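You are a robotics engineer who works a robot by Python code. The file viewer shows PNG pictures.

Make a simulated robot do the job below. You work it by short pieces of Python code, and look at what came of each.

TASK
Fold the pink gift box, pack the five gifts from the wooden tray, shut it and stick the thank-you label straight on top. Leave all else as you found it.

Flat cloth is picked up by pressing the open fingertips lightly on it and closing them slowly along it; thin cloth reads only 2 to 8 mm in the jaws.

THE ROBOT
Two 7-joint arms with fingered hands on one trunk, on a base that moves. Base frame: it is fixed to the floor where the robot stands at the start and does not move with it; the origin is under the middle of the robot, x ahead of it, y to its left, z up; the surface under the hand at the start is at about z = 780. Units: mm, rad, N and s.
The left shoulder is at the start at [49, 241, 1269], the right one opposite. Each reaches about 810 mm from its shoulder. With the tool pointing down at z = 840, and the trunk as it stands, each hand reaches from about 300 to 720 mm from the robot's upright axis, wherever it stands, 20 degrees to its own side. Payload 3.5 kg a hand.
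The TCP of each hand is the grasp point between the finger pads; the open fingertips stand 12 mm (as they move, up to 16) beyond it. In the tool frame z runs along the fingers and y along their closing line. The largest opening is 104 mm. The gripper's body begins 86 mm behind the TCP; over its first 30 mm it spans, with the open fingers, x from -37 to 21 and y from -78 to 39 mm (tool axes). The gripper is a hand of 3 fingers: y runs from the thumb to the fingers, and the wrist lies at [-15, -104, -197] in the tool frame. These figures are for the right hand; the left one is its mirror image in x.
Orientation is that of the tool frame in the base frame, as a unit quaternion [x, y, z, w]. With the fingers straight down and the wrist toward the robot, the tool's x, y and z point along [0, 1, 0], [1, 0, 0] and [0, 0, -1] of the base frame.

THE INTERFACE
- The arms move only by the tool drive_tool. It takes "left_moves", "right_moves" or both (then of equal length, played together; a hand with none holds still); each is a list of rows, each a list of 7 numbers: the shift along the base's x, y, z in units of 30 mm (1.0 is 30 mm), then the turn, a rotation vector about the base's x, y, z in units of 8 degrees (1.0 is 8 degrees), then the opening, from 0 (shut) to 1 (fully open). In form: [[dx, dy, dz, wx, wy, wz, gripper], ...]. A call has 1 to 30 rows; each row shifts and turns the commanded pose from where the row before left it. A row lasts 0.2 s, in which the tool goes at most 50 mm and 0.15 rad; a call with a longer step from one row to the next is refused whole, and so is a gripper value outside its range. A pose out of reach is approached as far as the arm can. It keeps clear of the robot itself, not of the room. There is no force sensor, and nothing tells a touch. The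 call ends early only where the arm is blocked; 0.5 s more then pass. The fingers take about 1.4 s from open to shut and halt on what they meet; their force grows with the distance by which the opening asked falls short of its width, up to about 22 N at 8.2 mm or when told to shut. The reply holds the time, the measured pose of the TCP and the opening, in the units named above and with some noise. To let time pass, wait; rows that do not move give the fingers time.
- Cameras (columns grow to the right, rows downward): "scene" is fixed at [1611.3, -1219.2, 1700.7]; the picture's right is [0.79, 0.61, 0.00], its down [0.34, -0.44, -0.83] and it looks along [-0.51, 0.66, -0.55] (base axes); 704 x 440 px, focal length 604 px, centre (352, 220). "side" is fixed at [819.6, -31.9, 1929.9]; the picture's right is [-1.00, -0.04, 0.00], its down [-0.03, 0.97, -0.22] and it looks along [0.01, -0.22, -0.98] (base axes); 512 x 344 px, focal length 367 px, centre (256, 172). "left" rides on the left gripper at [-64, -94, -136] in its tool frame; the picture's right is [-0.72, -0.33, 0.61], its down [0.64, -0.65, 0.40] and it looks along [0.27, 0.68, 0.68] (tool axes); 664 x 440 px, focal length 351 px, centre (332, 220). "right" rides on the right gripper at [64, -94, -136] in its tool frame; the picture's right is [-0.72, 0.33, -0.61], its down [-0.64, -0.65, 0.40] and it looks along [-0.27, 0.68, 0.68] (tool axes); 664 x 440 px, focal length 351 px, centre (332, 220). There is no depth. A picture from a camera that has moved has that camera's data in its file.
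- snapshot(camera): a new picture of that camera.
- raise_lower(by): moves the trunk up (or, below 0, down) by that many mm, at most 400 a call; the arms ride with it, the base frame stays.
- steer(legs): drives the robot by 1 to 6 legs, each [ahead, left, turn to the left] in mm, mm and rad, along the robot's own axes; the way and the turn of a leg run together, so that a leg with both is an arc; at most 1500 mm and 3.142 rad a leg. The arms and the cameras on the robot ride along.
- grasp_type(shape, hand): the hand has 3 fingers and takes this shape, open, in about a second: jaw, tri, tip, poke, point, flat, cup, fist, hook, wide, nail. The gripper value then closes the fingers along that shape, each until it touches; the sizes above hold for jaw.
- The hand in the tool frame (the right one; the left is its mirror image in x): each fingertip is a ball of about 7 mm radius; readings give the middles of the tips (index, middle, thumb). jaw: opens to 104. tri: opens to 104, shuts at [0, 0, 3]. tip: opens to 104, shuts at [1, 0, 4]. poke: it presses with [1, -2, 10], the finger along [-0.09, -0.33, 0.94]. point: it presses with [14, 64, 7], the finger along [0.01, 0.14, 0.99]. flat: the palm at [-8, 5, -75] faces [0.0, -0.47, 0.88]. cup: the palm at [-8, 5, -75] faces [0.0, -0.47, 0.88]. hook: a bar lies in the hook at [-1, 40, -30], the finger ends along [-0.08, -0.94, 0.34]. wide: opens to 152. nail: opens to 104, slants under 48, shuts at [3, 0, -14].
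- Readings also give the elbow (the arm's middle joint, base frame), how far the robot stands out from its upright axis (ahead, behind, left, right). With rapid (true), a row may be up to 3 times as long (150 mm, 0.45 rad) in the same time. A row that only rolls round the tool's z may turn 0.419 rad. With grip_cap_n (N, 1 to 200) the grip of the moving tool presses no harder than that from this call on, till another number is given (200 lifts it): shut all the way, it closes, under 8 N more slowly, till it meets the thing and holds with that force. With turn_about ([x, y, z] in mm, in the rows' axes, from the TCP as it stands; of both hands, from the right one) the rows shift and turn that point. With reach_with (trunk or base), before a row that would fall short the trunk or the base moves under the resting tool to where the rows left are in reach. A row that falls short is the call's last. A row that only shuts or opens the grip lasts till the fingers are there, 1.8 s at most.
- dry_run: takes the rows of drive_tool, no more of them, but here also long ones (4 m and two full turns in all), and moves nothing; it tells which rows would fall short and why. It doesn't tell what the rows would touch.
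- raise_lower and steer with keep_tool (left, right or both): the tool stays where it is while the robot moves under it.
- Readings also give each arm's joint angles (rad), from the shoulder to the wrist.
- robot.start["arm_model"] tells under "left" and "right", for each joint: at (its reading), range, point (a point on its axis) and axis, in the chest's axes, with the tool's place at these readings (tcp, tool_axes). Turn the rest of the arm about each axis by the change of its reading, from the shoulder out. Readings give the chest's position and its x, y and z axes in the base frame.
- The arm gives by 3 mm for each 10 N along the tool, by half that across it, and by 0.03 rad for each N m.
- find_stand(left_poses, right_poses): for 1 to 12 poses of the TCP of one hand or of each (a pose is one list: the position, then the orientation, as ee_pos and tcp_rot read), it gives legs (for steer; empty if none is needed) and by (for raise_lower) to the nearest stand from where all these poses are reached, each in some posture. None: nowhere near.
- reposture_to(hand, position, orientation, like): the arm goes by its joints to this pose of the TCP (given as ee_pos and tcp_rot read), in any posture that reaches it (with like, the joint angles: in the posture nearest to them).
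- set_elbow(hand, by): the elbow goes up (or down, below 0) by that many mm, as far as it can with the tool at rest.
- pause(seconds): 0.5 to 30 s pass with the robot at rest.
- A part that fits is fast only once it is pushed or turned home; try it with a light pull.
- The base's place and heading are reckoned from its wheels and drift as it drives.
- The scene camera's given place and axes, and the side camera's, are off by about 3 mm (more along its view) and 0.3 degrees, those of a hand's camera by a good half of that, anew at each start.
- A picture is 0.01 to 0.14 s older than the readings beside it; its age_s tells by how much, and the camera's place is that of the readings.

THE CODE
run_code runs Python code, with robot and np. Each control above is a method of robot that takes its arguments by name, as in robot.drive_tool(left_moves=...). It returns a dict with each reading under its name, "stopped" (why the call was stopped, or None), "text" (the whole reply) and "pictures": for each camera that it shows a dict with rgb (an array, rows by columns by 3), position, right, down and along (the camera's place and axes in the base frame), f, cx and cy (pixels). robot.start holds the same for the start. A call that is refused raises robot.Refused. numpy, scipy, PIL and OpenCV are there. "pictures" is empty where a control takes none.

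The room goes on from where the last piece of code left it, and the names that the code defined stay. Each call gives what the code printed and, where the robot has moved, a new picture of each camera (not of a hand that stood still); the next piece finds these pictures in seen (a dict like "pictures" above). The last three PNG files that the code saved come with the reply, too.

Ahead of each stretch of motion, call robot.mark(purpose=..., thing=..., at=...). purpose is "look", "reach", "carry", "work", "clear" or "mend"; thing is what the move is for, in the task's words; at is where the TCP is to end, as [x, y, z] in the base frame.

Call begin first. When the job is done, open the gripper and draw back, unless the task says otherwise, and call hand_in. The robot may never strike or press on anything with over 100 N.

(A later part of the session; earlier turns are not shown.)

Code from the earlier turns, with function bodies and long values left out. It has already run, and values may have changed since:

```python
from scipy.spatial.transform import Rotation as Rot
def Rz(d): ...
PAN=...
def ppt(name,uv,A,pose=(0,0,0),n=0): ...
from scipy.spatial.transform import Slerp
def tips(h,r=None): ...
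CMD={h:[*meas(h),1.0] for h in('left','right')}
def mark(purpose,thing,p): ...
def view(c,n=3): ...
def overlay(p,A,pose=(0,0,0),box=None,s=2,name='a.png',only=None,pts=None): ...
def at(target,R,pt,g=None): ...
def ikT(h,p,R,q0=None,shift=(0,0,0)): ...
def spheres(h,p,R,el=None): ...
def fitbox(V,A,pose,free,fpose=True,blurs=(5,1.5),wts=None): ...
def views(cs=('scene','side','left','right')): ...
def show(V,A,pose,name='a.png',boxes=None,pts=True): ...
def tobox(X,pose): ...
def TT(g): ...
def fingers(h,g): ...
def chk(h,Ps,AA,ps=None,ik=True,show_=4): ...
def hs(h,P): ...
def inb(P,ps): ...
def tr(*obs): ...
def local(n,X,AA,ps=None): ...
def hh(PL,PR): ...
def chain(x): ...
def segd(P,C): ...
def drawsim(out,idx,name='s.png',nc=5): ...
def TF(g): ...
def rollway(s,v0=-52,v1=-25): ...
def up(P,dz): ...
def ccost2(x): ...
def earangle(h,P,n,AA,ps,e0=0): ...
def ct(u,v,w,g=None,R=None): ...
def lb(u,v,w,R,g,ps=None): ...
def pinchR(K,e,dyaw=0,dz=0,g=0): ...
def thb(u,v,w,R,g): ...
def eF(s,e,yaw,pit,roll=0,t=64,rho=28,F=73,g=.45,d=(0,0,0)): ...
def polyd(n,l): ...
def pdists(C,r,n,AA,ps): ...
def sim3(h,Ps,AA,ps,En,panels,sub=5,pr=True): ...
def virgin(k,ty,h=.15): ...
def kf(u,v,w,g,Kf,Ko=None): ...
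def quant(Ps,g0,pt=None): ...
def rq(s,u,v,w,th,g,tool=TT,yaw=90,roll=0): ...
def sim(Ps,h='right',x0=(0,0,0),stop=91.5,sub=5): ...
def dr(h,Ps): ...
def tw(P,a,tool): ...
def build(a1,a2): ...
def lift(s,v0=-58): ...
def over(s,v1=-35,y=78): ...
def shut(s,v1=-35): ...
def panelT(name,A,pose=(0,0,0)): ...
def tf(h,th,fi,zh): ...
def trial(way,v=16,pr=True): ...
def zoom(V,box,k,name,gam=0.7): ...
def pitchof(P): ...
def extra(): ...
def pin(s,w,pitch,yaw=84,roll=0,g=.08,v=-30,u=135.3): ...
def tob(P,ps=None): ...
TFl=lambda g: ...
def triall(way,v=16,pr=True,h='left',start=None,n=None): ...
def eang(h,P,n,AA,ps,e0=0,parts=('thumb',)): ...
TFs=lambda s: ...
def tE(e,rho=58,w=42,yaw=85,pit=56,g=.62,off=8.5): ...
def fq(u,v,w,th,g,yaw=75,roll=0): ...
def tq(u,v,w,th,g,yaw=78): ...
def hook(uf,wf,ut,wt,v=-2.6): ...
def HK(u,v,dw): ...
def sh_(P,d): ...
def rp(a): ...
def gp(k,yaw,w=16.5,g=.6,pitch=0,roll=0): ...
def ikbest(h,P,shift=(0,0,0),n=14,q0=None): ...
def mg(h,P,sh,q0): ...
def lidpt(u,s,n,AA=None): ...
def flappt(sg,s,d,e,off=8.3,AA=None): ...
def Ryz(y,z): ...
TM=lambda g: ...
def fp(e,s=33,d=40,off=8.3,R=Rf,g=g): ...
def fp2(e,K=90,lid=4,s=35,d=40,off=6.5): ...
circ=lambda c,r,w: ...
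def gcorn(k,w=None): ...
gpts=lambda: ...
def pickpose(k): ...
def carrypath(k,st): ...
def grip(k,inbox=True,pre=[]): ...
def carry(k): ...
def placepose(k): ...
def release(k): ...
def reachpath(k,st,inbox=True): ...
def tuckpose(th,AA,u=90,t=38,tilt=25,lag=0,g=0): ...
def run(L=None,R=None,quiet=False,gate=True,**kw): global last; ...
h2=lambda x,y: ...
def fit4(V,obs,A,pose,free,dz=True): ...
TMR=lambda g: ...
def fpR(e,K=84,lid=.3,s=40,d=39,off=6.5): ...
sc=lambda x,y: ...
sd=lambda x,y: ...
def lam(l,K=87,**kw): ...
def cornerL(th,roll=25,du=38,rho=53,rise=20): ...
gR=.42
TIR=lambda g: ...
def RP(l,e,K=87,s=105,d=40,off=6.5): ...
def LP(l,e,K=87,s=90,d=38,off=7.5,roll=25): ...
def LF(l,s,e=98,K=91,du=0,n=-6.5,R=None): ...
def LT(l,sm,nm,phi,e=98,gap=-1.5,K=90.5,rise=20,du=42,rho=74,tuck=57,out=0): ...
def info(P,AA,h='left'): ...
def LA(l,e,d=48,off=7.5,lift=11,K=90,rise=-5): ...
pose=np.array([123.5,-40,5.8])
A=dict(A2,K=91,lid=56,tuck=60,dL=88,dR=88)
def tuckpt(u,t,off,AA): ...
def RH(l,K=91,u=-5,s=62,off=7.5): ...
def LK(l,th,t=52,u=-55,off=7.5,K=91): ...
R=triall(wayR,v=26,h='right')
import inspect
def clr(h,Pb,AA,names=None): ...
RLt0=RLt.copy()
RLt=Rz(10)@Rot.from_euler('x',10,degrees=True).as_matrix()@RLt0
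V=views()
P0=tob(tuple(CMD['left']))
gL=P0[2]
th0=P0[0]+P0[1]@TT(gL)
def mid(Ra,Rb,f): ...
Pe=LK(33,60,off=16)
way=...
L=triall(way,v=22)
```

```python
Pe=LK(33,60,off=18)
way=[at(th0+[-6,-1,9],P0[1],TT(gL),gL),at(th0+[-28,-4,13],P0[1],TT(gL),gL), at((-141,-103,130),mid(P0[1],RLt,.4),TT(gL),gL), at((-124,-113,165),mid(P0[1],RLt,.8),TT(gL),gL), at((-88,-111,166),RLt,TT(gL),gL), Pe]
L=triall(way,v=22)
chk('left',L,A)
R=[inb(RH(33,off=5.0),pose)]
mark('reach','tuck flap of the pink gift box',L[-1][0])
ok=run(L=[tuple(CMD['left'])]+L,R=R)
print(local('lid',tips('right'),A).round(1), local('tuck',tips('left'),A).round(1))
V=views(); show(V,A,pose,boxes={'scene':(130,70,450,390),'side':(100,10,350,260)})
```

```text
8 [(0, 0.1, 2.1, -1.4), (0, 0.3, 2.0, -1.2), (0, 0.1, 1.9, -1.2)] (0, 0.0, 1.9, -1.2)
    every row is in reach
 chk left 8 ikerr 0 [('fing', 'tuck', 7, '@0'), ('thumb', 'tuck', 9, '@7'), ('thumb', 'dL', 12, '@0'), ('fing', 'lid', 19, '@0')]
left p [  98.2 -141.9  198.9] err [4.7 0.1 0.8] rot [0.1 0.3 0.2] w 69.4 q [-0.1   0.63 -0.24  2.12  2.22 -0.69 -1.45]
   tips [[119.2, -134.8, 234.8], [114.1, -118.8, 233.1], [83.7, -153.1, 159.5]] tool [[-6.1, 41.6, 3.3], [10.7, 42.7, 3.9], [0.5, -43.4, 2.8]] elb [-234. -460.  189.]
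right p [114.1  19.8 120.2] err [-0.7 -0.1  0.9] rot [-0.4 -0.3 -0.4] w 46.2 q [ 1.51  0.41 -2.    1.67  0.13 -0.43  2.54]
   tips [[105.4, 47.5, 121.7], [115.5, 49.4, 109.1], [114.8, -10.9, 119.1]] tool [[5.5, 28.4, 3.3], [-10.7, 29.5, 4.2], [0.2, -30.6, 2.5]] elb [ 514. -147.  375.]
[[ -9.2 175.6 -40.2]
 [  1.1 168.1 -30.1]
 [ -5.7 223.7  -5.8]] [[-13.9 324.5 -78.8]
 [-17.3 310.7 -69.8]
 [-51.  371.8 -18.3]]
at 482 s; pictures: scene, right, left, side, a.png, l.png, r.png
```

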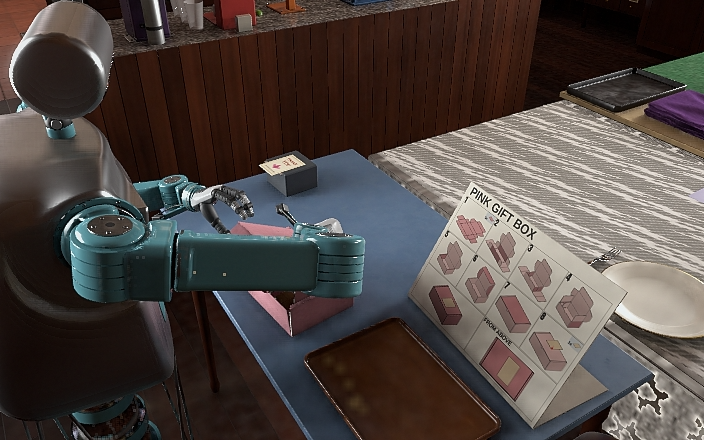

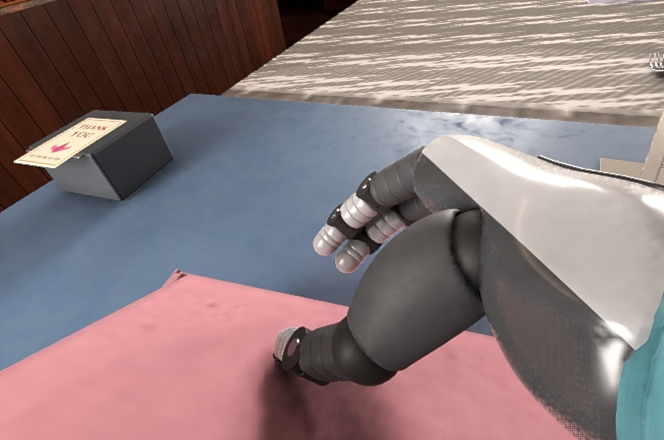

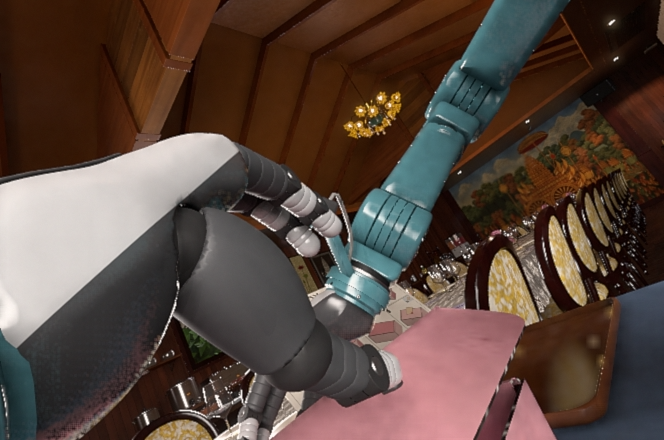

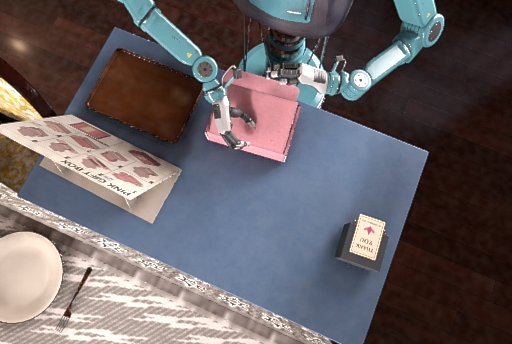

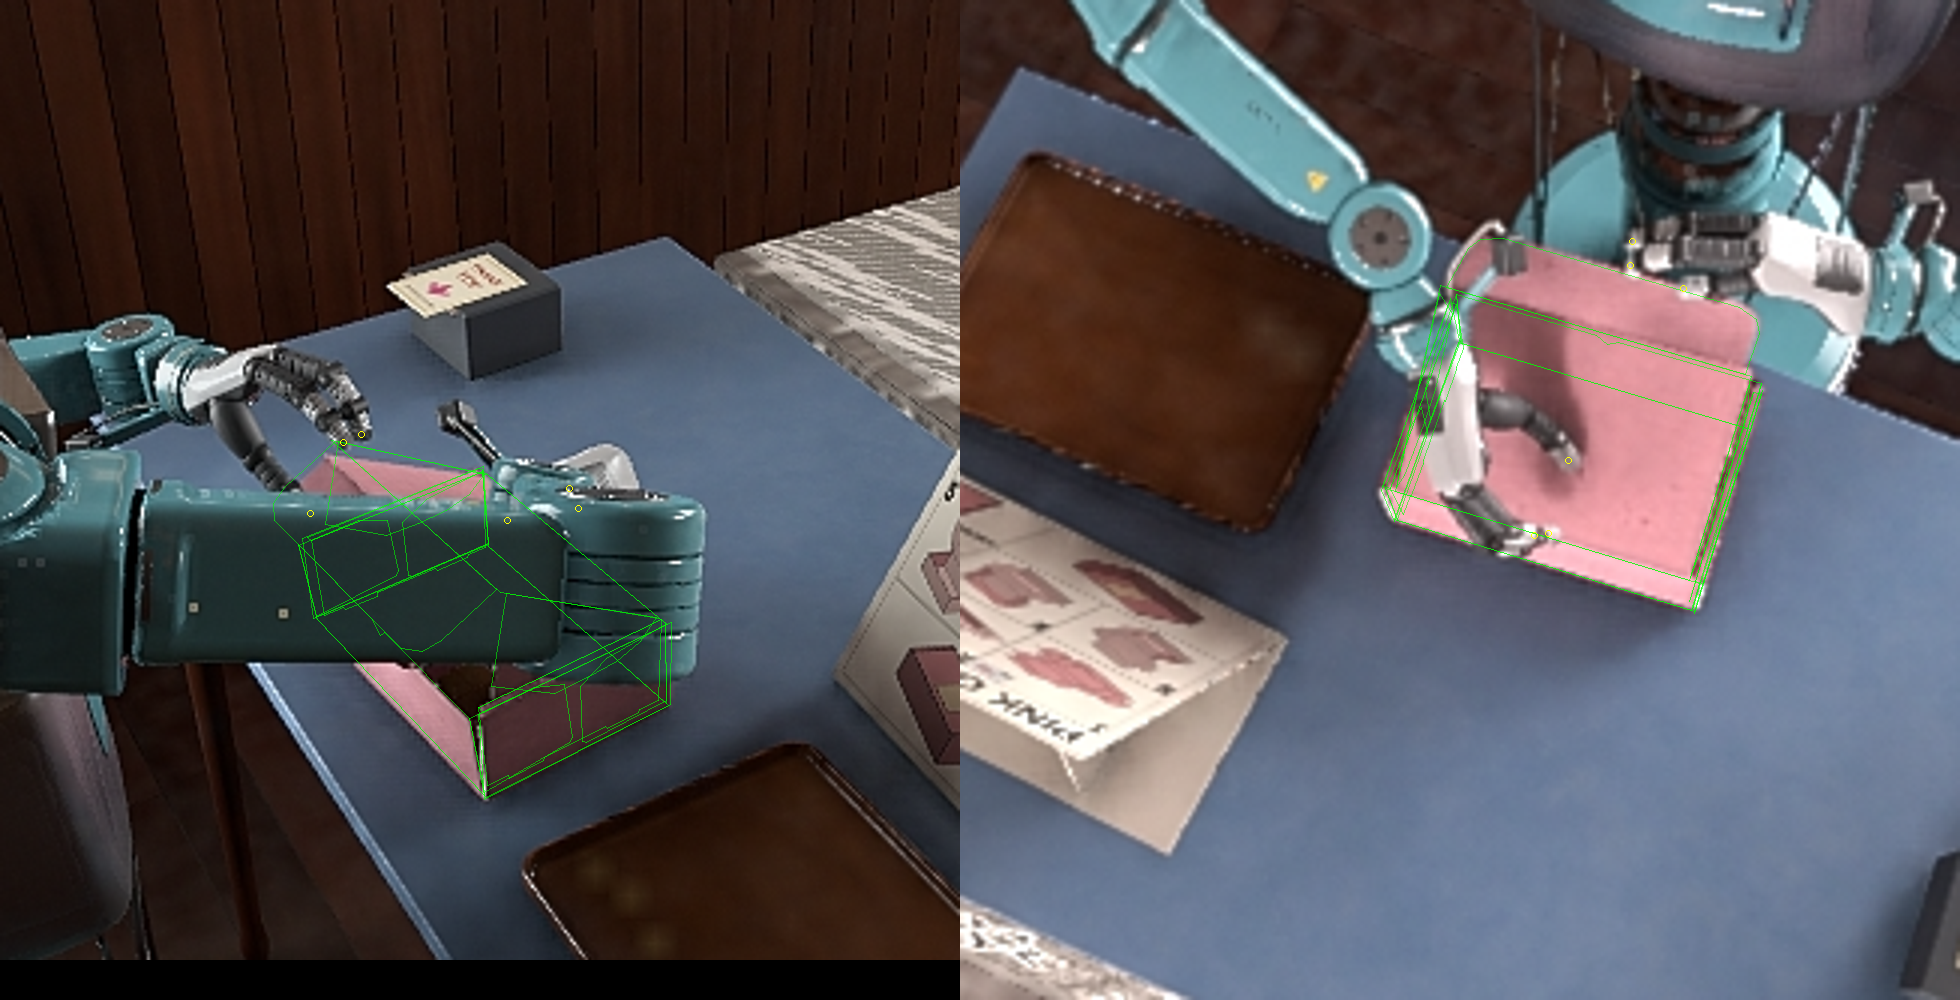

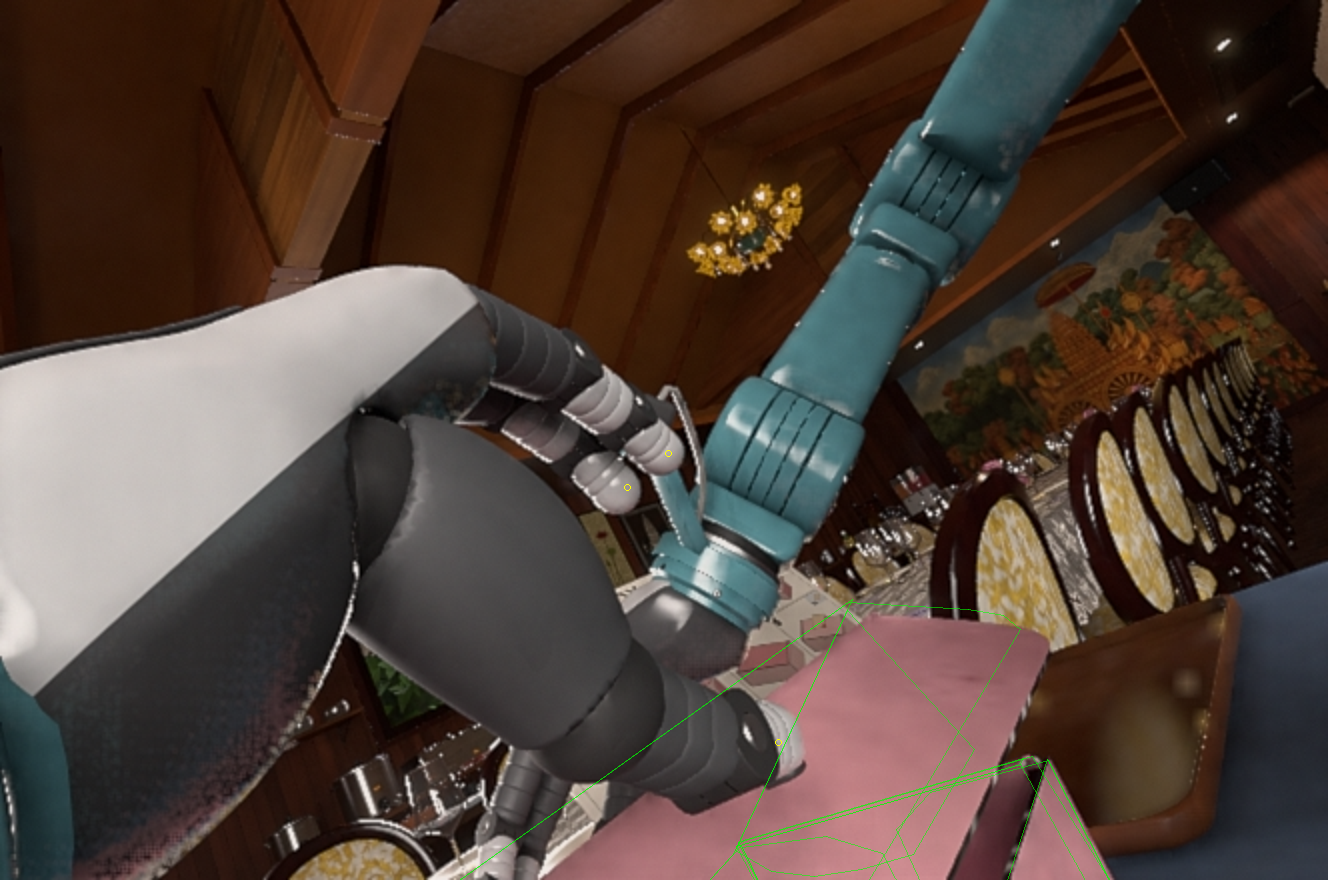

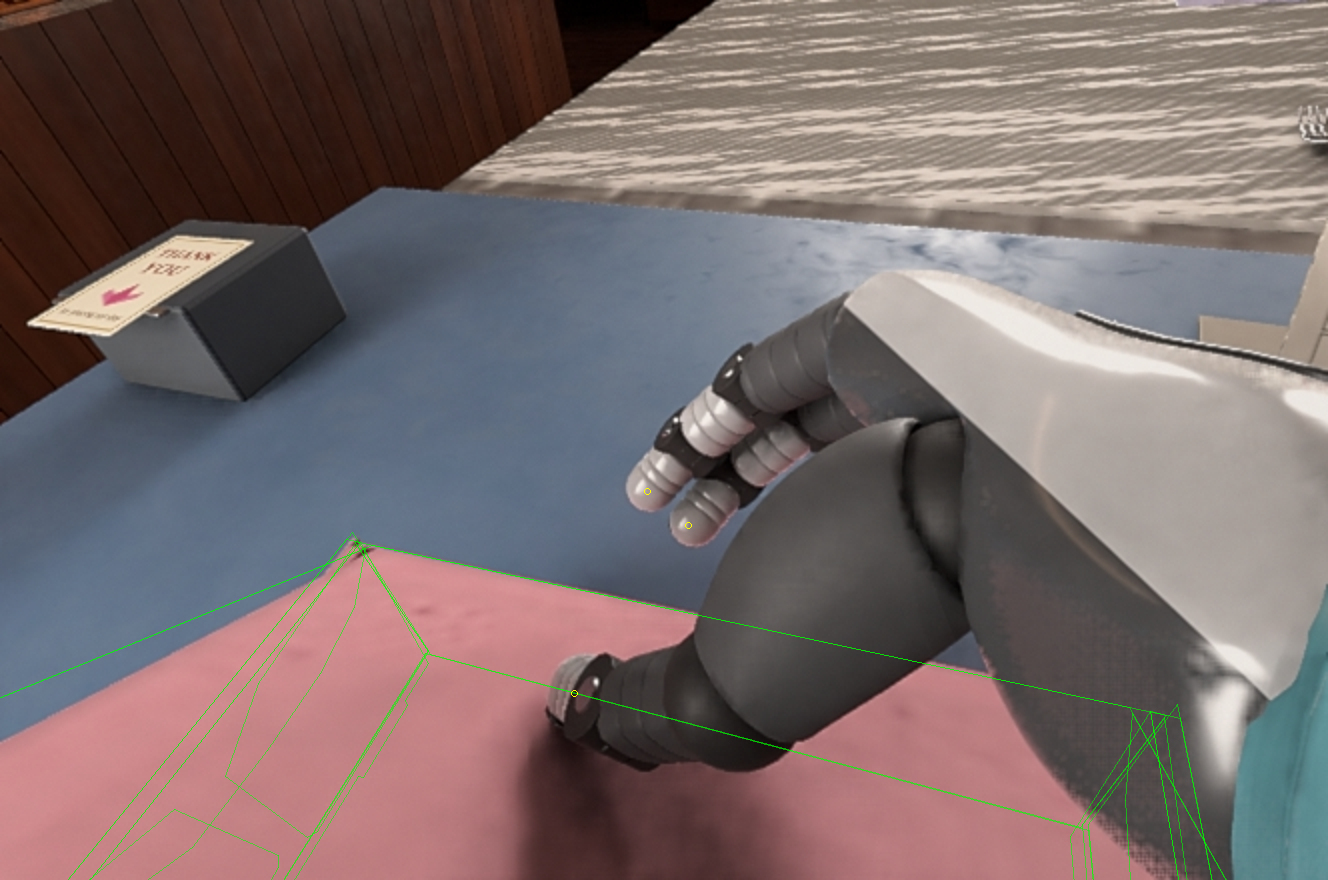

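```python
zoom(V['left'],(400,280,664,440),5,'z1.png') if False else None
```

```text
at 482 s; pictures: none, as the robot has not moved
```

```python
obs=[('right','lid',[(-117.5,160),(-117.5,320)],h2(2,742)),('right','lid',[(-117.5,160),(-117.5,320)],h2(200,632)),
('right','lid',[(-117.5,160),(117.5,160)],h2(600,594)),('right','lid',[(-117.5,160),(117.5,160)],h2(960,672)),
('scene','lid',(-117.5,320),sc(327,453)),
('left','tuck',[(113,320),(113,370)],h2(940,618)),('left','tuck',[(-93,392.5),(93,392.5)],h2(1020,725)),('left','tuck',[(-93,392.5),(93,392.5)],h2(948,872)),
('left','lid',(117.5,320),h2(863,616)),('left','F',[(-125.5,-159.5),(125.5,-159.5)],h2(1022,830))]
A2,ps=fit4(V,obs,A,pose,['lid','tuck','F'])
print(180-A2['K']-A2['lid'])
A3,ps3=fitbox(V,A2,pose,['lid','tuck'],fpose=True); print(180-A3['K']-A3['lid'])
print(local('lid',tips('right'),A2).round(1), local('tuck',tips('left'),A2).round(1))
print('tuck tip',tuckpt(0,72.5,0,A2))
show(V,A2,ps,boxes={'scene':(130,70,450,390),'side':(100,10,350,260)})
```

```text
[124.6 -39.9   6.9  -1.1] {'lid': 59.0, 'tuck': 58.5, 'F': 84.9} [-1.4  1.  -1.2  1.  -0.4  0.3 -2.2  2.   0.1  2.1 -1.2 -0.   0.9 -0.5  0.1 -0.2  0.1  0.   0.4]
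29.998780530265662
pose [123.9 -41.3   6.3] {'K': 91.0, 'lid': 59.6, 'F': 84.9, 'tuck': 55.7, 'eFL': 90.0, 'eFR': 90.0, 'eKR': 90.0, 'eKL': 90.0, 'dL': 88.0, 'dR': 88.0, 'SR': 90.0, 'tl': 0.0, 'rR': 85.0, 'IR': 95.0, 'SL': 90.0, 'tr': 0.0, 'rL': 85.0, 'IL': 95.0}
29.396106675498395
[[ -9.2 173.5 -40.9]
 [  1.1 166.5 -30.4]
 [ -5.7 223.4  -9.1]] [[-13.9 315.3 -83.1]
 [-17.3 301.7 -73.8]
 [-51.  364.1 -23.9]]
tuck tip [   0.   -122.17  124.93]
at 482 s; pictures: a.png, l.png, r.png
```

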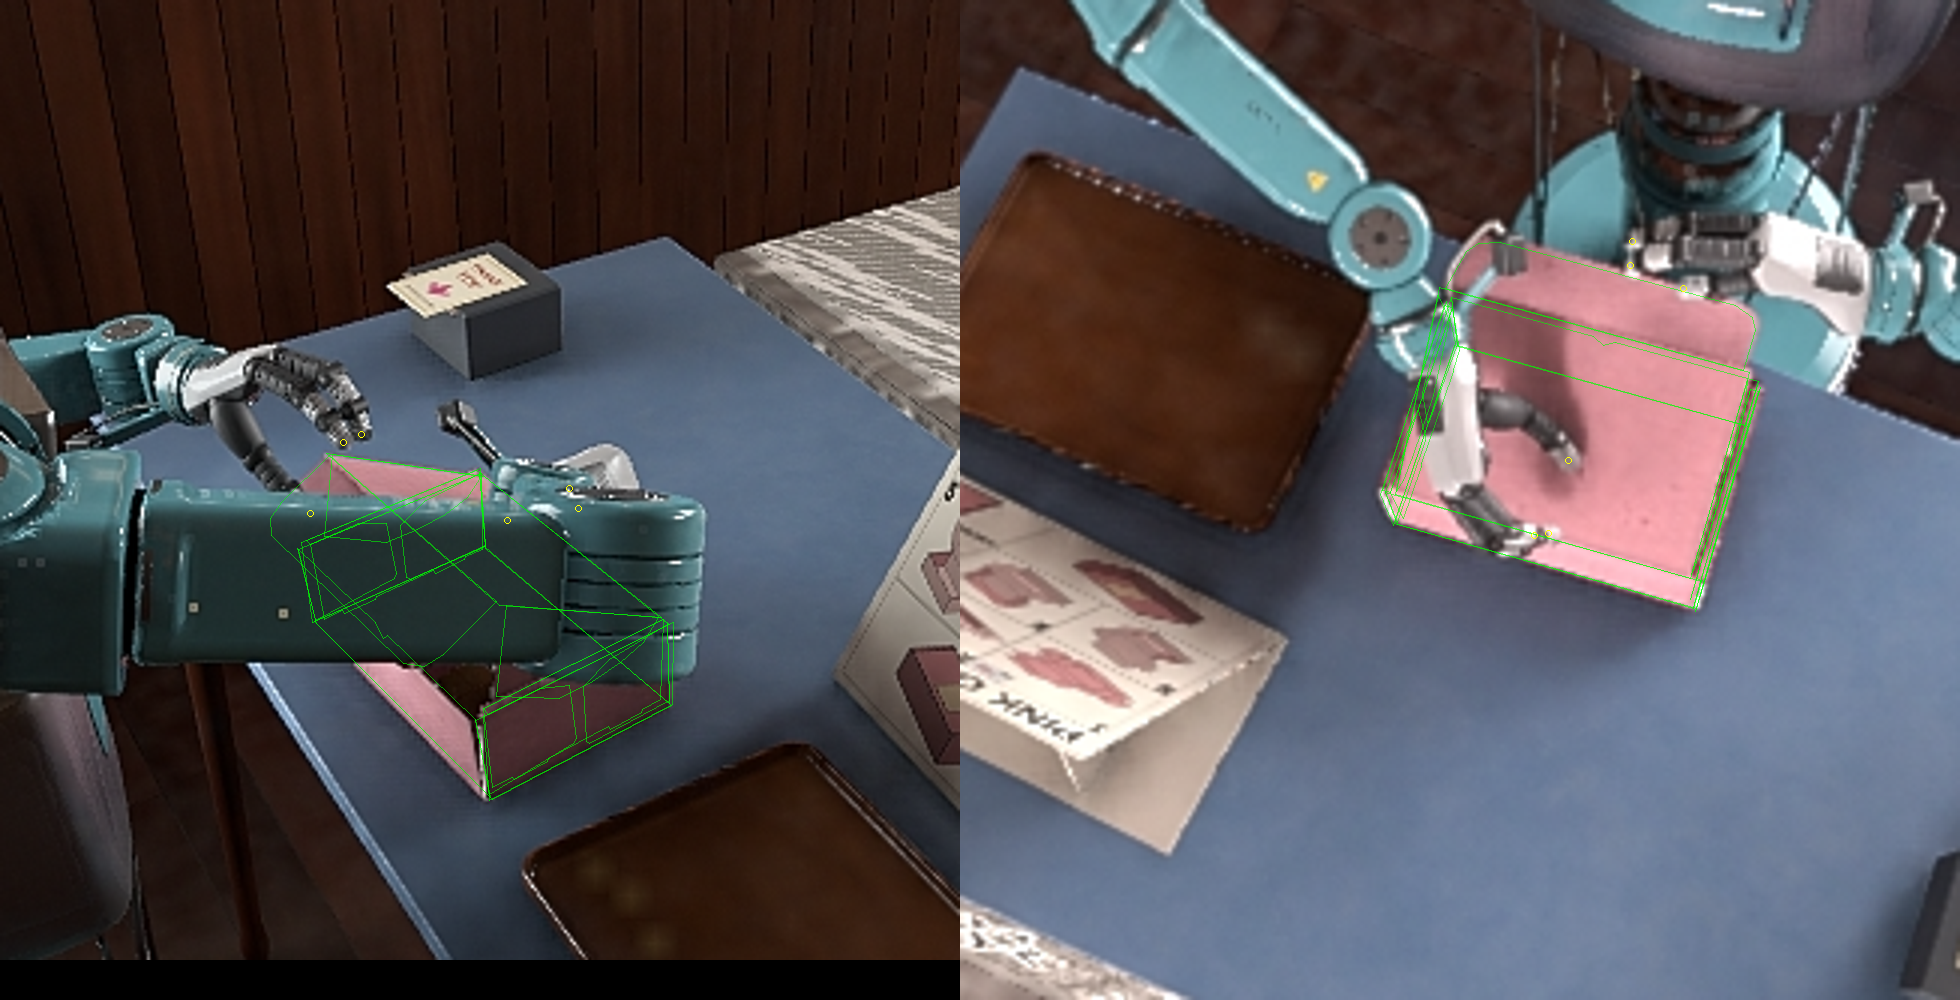

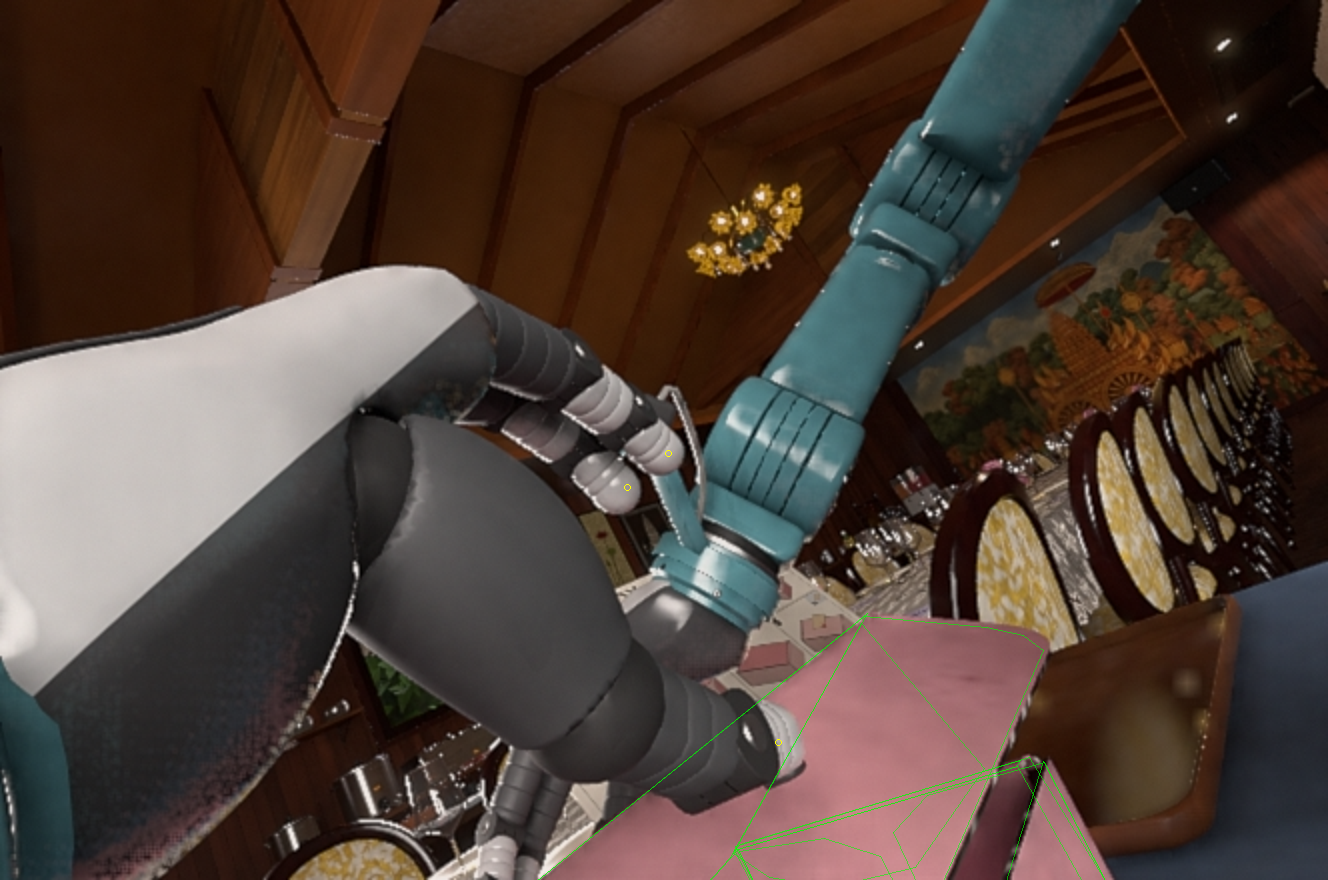

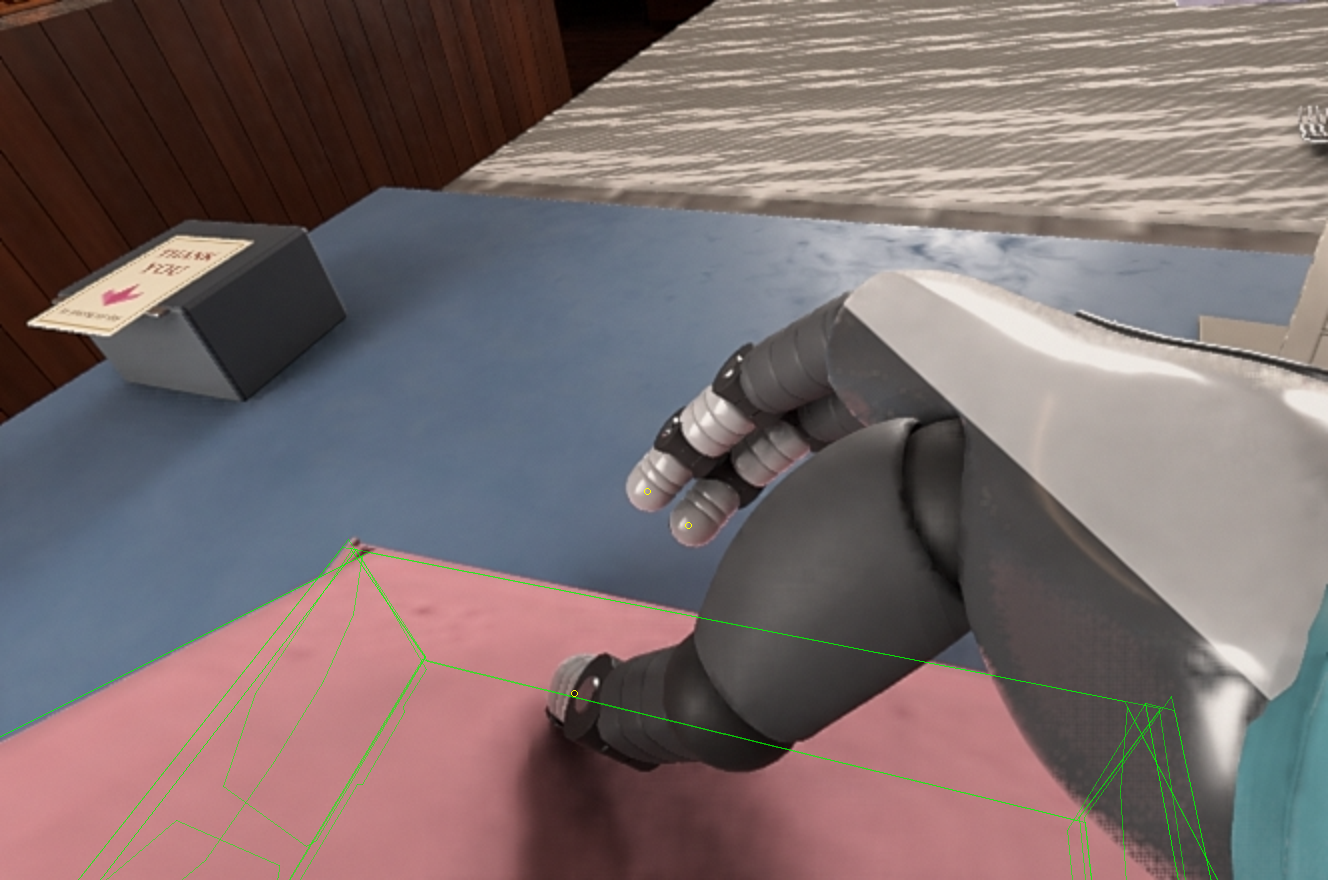

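```python
pose=np.array([124.0,-40.6,6.3]); A=dict(A,lid=59.4,tuck=57,F=84.8)
nrm=inb((lidpt(0,62,-1,A)-lidpt(0,62,0,A),np.eye(3),0),np.array([0,0,pose[2]]))[0]
R=[sh_(tuple(CMD['right']),nrm*1.8)]
way=[LK(31,60,t=49,off=11)]+[LK(31,th,t=50,off=9) for th in (70,80,90,97,103)]
L=triall(way,v=11)
for l,th in((31,60),(31,80),(31,103)):
    print(clr('left',LK(l,th,t=50,off=9),lam(l,91,tuck=th),['lid','tuck','F','SL'])[:3], tuckpt(0,72.5,0,lam(l,91,tuck=th)).round(1))
print(min(hh(P,R[0])[0] for P in L))
mark('work','tuck flap of the pink gift box',L[-1][0])
ok=run(L=L,R=R)
A=lam(31,91,tuck=103)
print(local('lid',tips('right'),A).round(1), local('tuck',tips('left'),A).round(1))
V=views(); show(V,A,pose,boxes={'scene':(130,70,450,390),'side':(100,10,350,260)})
```

```text
5 [(0, -0.0, 1.9, -1.3), (0, 0.0, 1.9, -1.3)] (0, 0.0, 1.9, -1.4)
    every row is in reach
[((np.str_('thumb'), 'tuck'), 0)] [   0.  -120.4  126.7]
[((np.str_('thumb'), 'tuck'), 0)] [   0.  -104.6  107.2]
[((np.str_('thumb'), 'tuck'), 0), ((np.str_('palm'), 'lid'), 17), ((np.str_('palm'), 'tuck'), 18)] [  0.  -79.4  92.9]
65
left p [  95.  -117.2  157.8] err [ 3.1 -1.7  1.6] rot [-0.1  0.3  0.2] w 71.6 q [-0.04  0.53 -0.26  1.92  2.23 -0.8  -1.55]
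   tips [[115.9, -109.8, 193.6], [110.7, -93.9, 191.9], [81.7, -130.8, 119.0]] tool [[-6.1, 41.6, 3.3], [10.7, 42.7, 3.9], [-1.9, -43.1, 2.9]] elb [-208. -448.  173.]
right p [115.   18.8 119.8] err [ 0.3 -1.9 -1.1] rot [-0.3 -0.3 -0.2] w 45.3 q [ 1.51  0.41 -2.    1.67  0.13 -0.43  2.53]
   tips [[106.2, 46.6, 121.3], [116.3, 48.5, 108.7], [116.8, -12.1, 116.2]] tool [[5.5, 28.4, 3.3], [-10.7, 29.5, 4.2], [-2.2, -30.9, 3.5]] elb [ 514. -148.  375.]
[[ -8.1 174.3 -40.2]
 [  2.2 167.1 -29.8]
 [ -4.1 222.6  -5.2]] [[-15.6 293.2 -20.2]
 [-19.1 289.8  -4. ]
 [-52.  369.5 -13.4]]
at 483 s; pictures: scene, left, side, a.png, l.png, r.png
```

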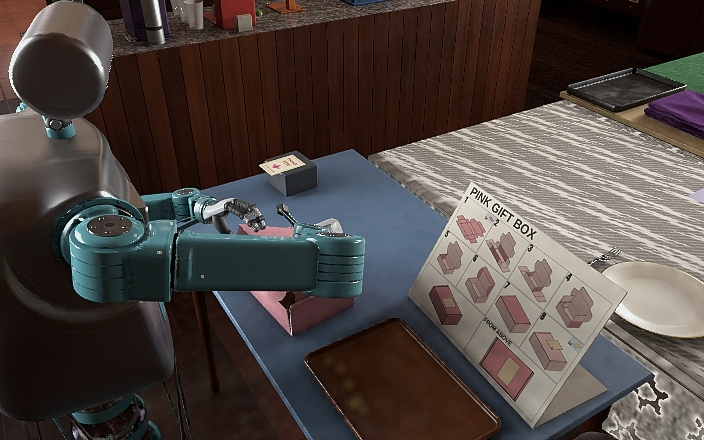

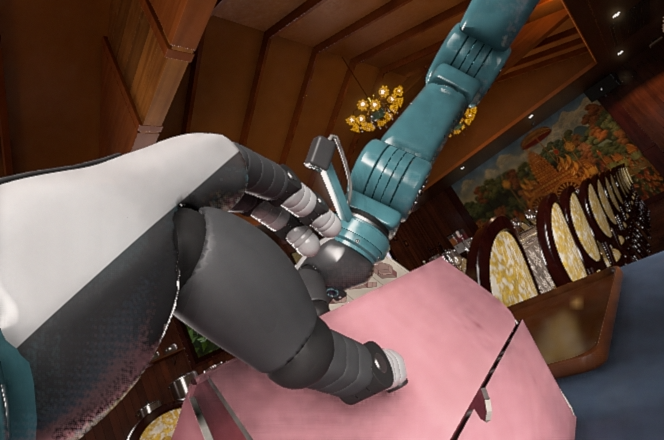

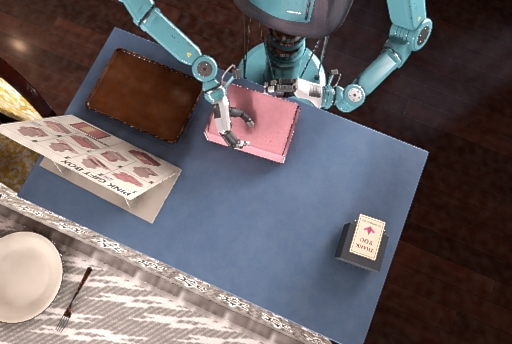

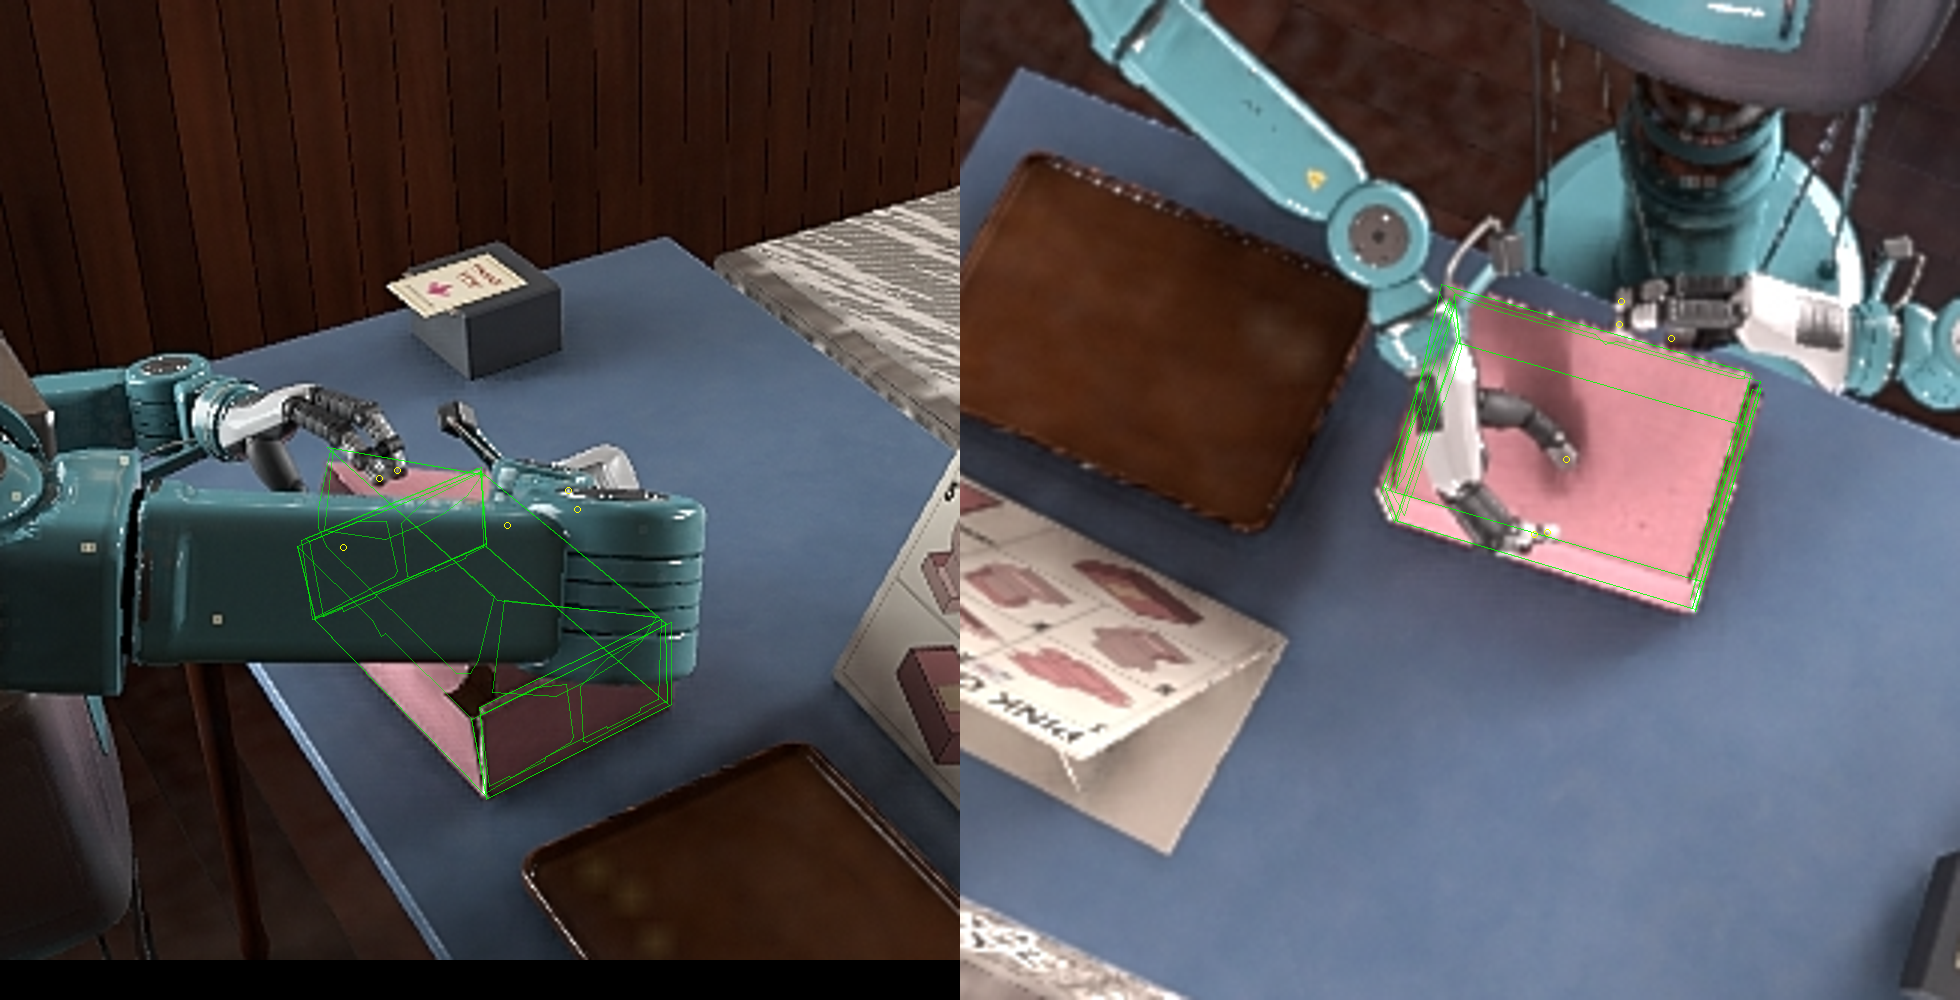

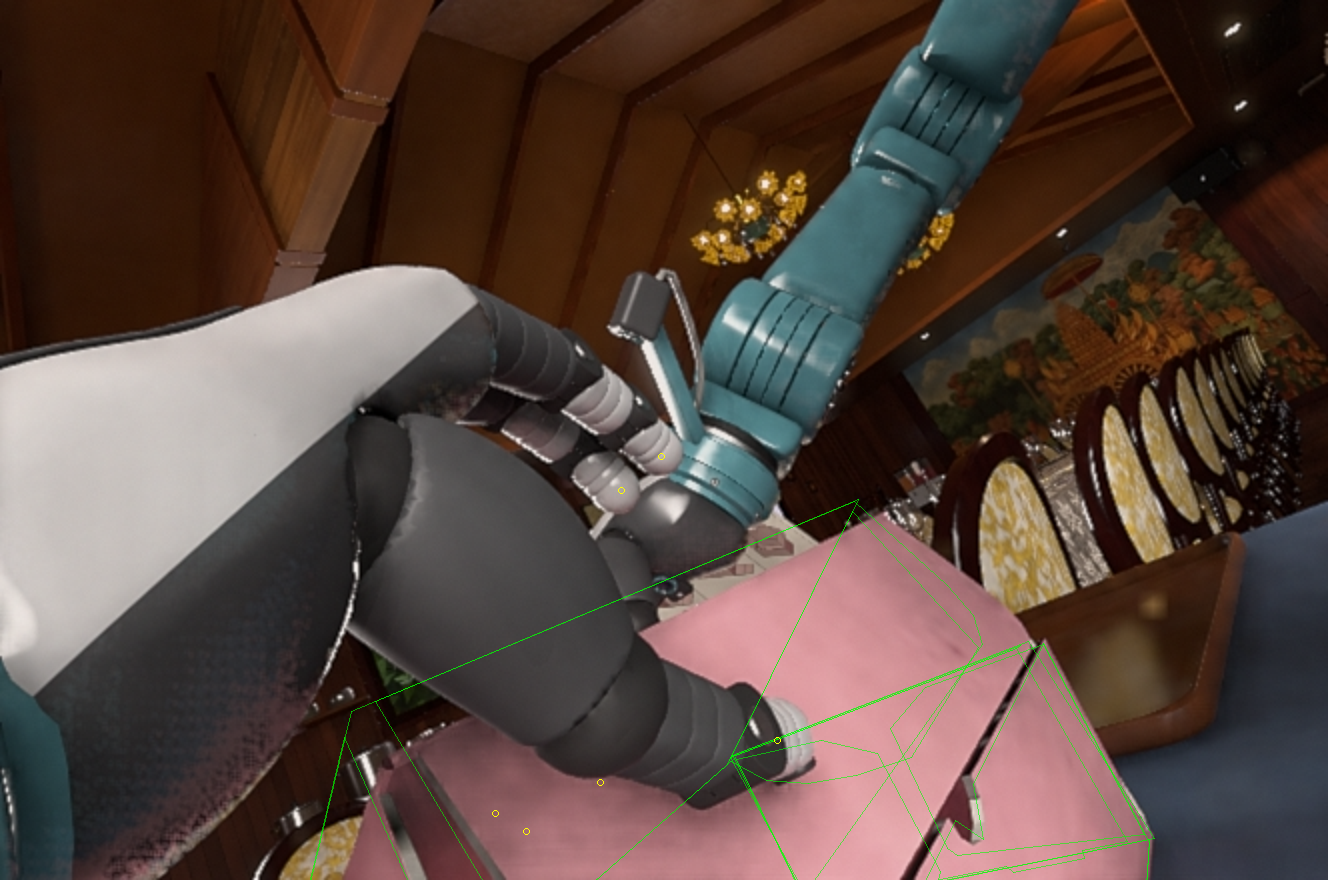

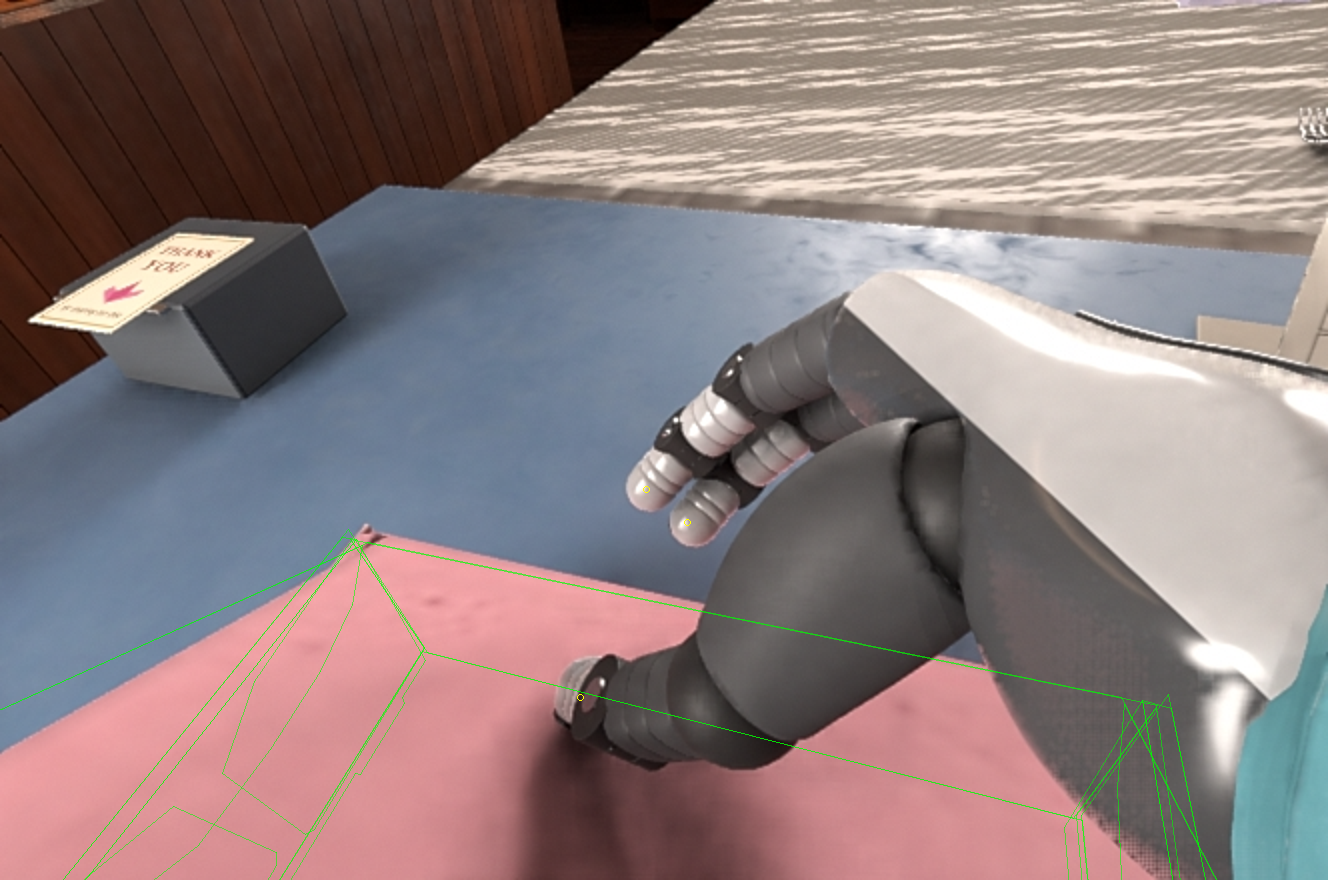

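```python
V={c:view(c,3) for c in ('scene','side','left','right')}
zoom(V['left'],(420,250,600,440),6,'z1.png',gam=.9)
zoom(V['scene'],(235,285,335,345),12,'z2.png',gam=.8)
obs=[('right','lid',[(-117.5,160),(-117.5,320)],h2(2,751)),('right','lid',[(-117.5,160),(-117.5,320)],h2(200,630)),
('right','lid',[(-117.5,160),(117.5,160)],h2(600,583)),('right','lid',[(-117.5,160),(117.5,160)],h2(960,662)),
('scene','lid',(-117.5,320),sc(328,463)),
('left','tuck',[(113,320),(113,370)],h2(960,568)),('left','lid',[(-117.5,320),(117.5,320)],h2(700,603)),
('left','lid',(117.5,320),h2(880,512)),('left','F',[(-125.5,-159.5),(125.5,-159.5)],h2(975,765)),('left','F',[(-125.5,-159.5),(125.5,-159.5)],h2(905,878)),('left','F',(125.5,-81.5),h2(1155,838))]
A2,ps=fit4(V,obs,dict(A,lid=63,tuck=97),pose,['lid','tuck','F'])
print(180-A2['K']-A2['lid'],tuckpt(0,72.5,0,A2), ppt('F',[(0,-159.5)],A2,(0,0,0)))
A3,ps3=fitbox(V,A2,pose,['lid','tuck'],fpose=True); print(180-A3['K']-A3['lid'],tuckpt(0,72.5,0,A3))
overlay(V['left'],A2,ps,(420,250,600,440),6,'z3.png',only=['F','tuck'])
```

```text
[127.7 -38.8   5.4   0.3] {'lid': 62.1, 'tuck': 91.7, 'F': 86.6} [-1.   1.9 -0.6 -0.5  0.  -1.5 -0.8  0.1  1.8 -0.2  0.9 -0.8 -1.5 -0.  -0.3 -1.6  0.6  0.1  0.4  0.2 -0.4]
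26.942481281018345 [  0.   -93.46  86.42] [[  0.   -86.06  78.87]]
pose [125.5 -39.2   5. ] {'K': 91.0, 'lid': 62.1, 'F': 86.6, 'tuck': 91.1, 'eFL': 90.0, 'eFR': 90.0, 'eKR': 90.0, 'eKL': 90.0, 'dL': 88.0, 'dR': 88.0, 'SR': 90.0, 'tl': 0.0, 'rR': 85.0, 'IR': 95.0, 'SL': 90.0, 'tr': 0.0, 'rL': 85.0, 'IL': 95.0}
26.86922383486646 [  0.   -94.12  86.51]
at 483 s; pictures: z1.png, z2.png, z3.png
```

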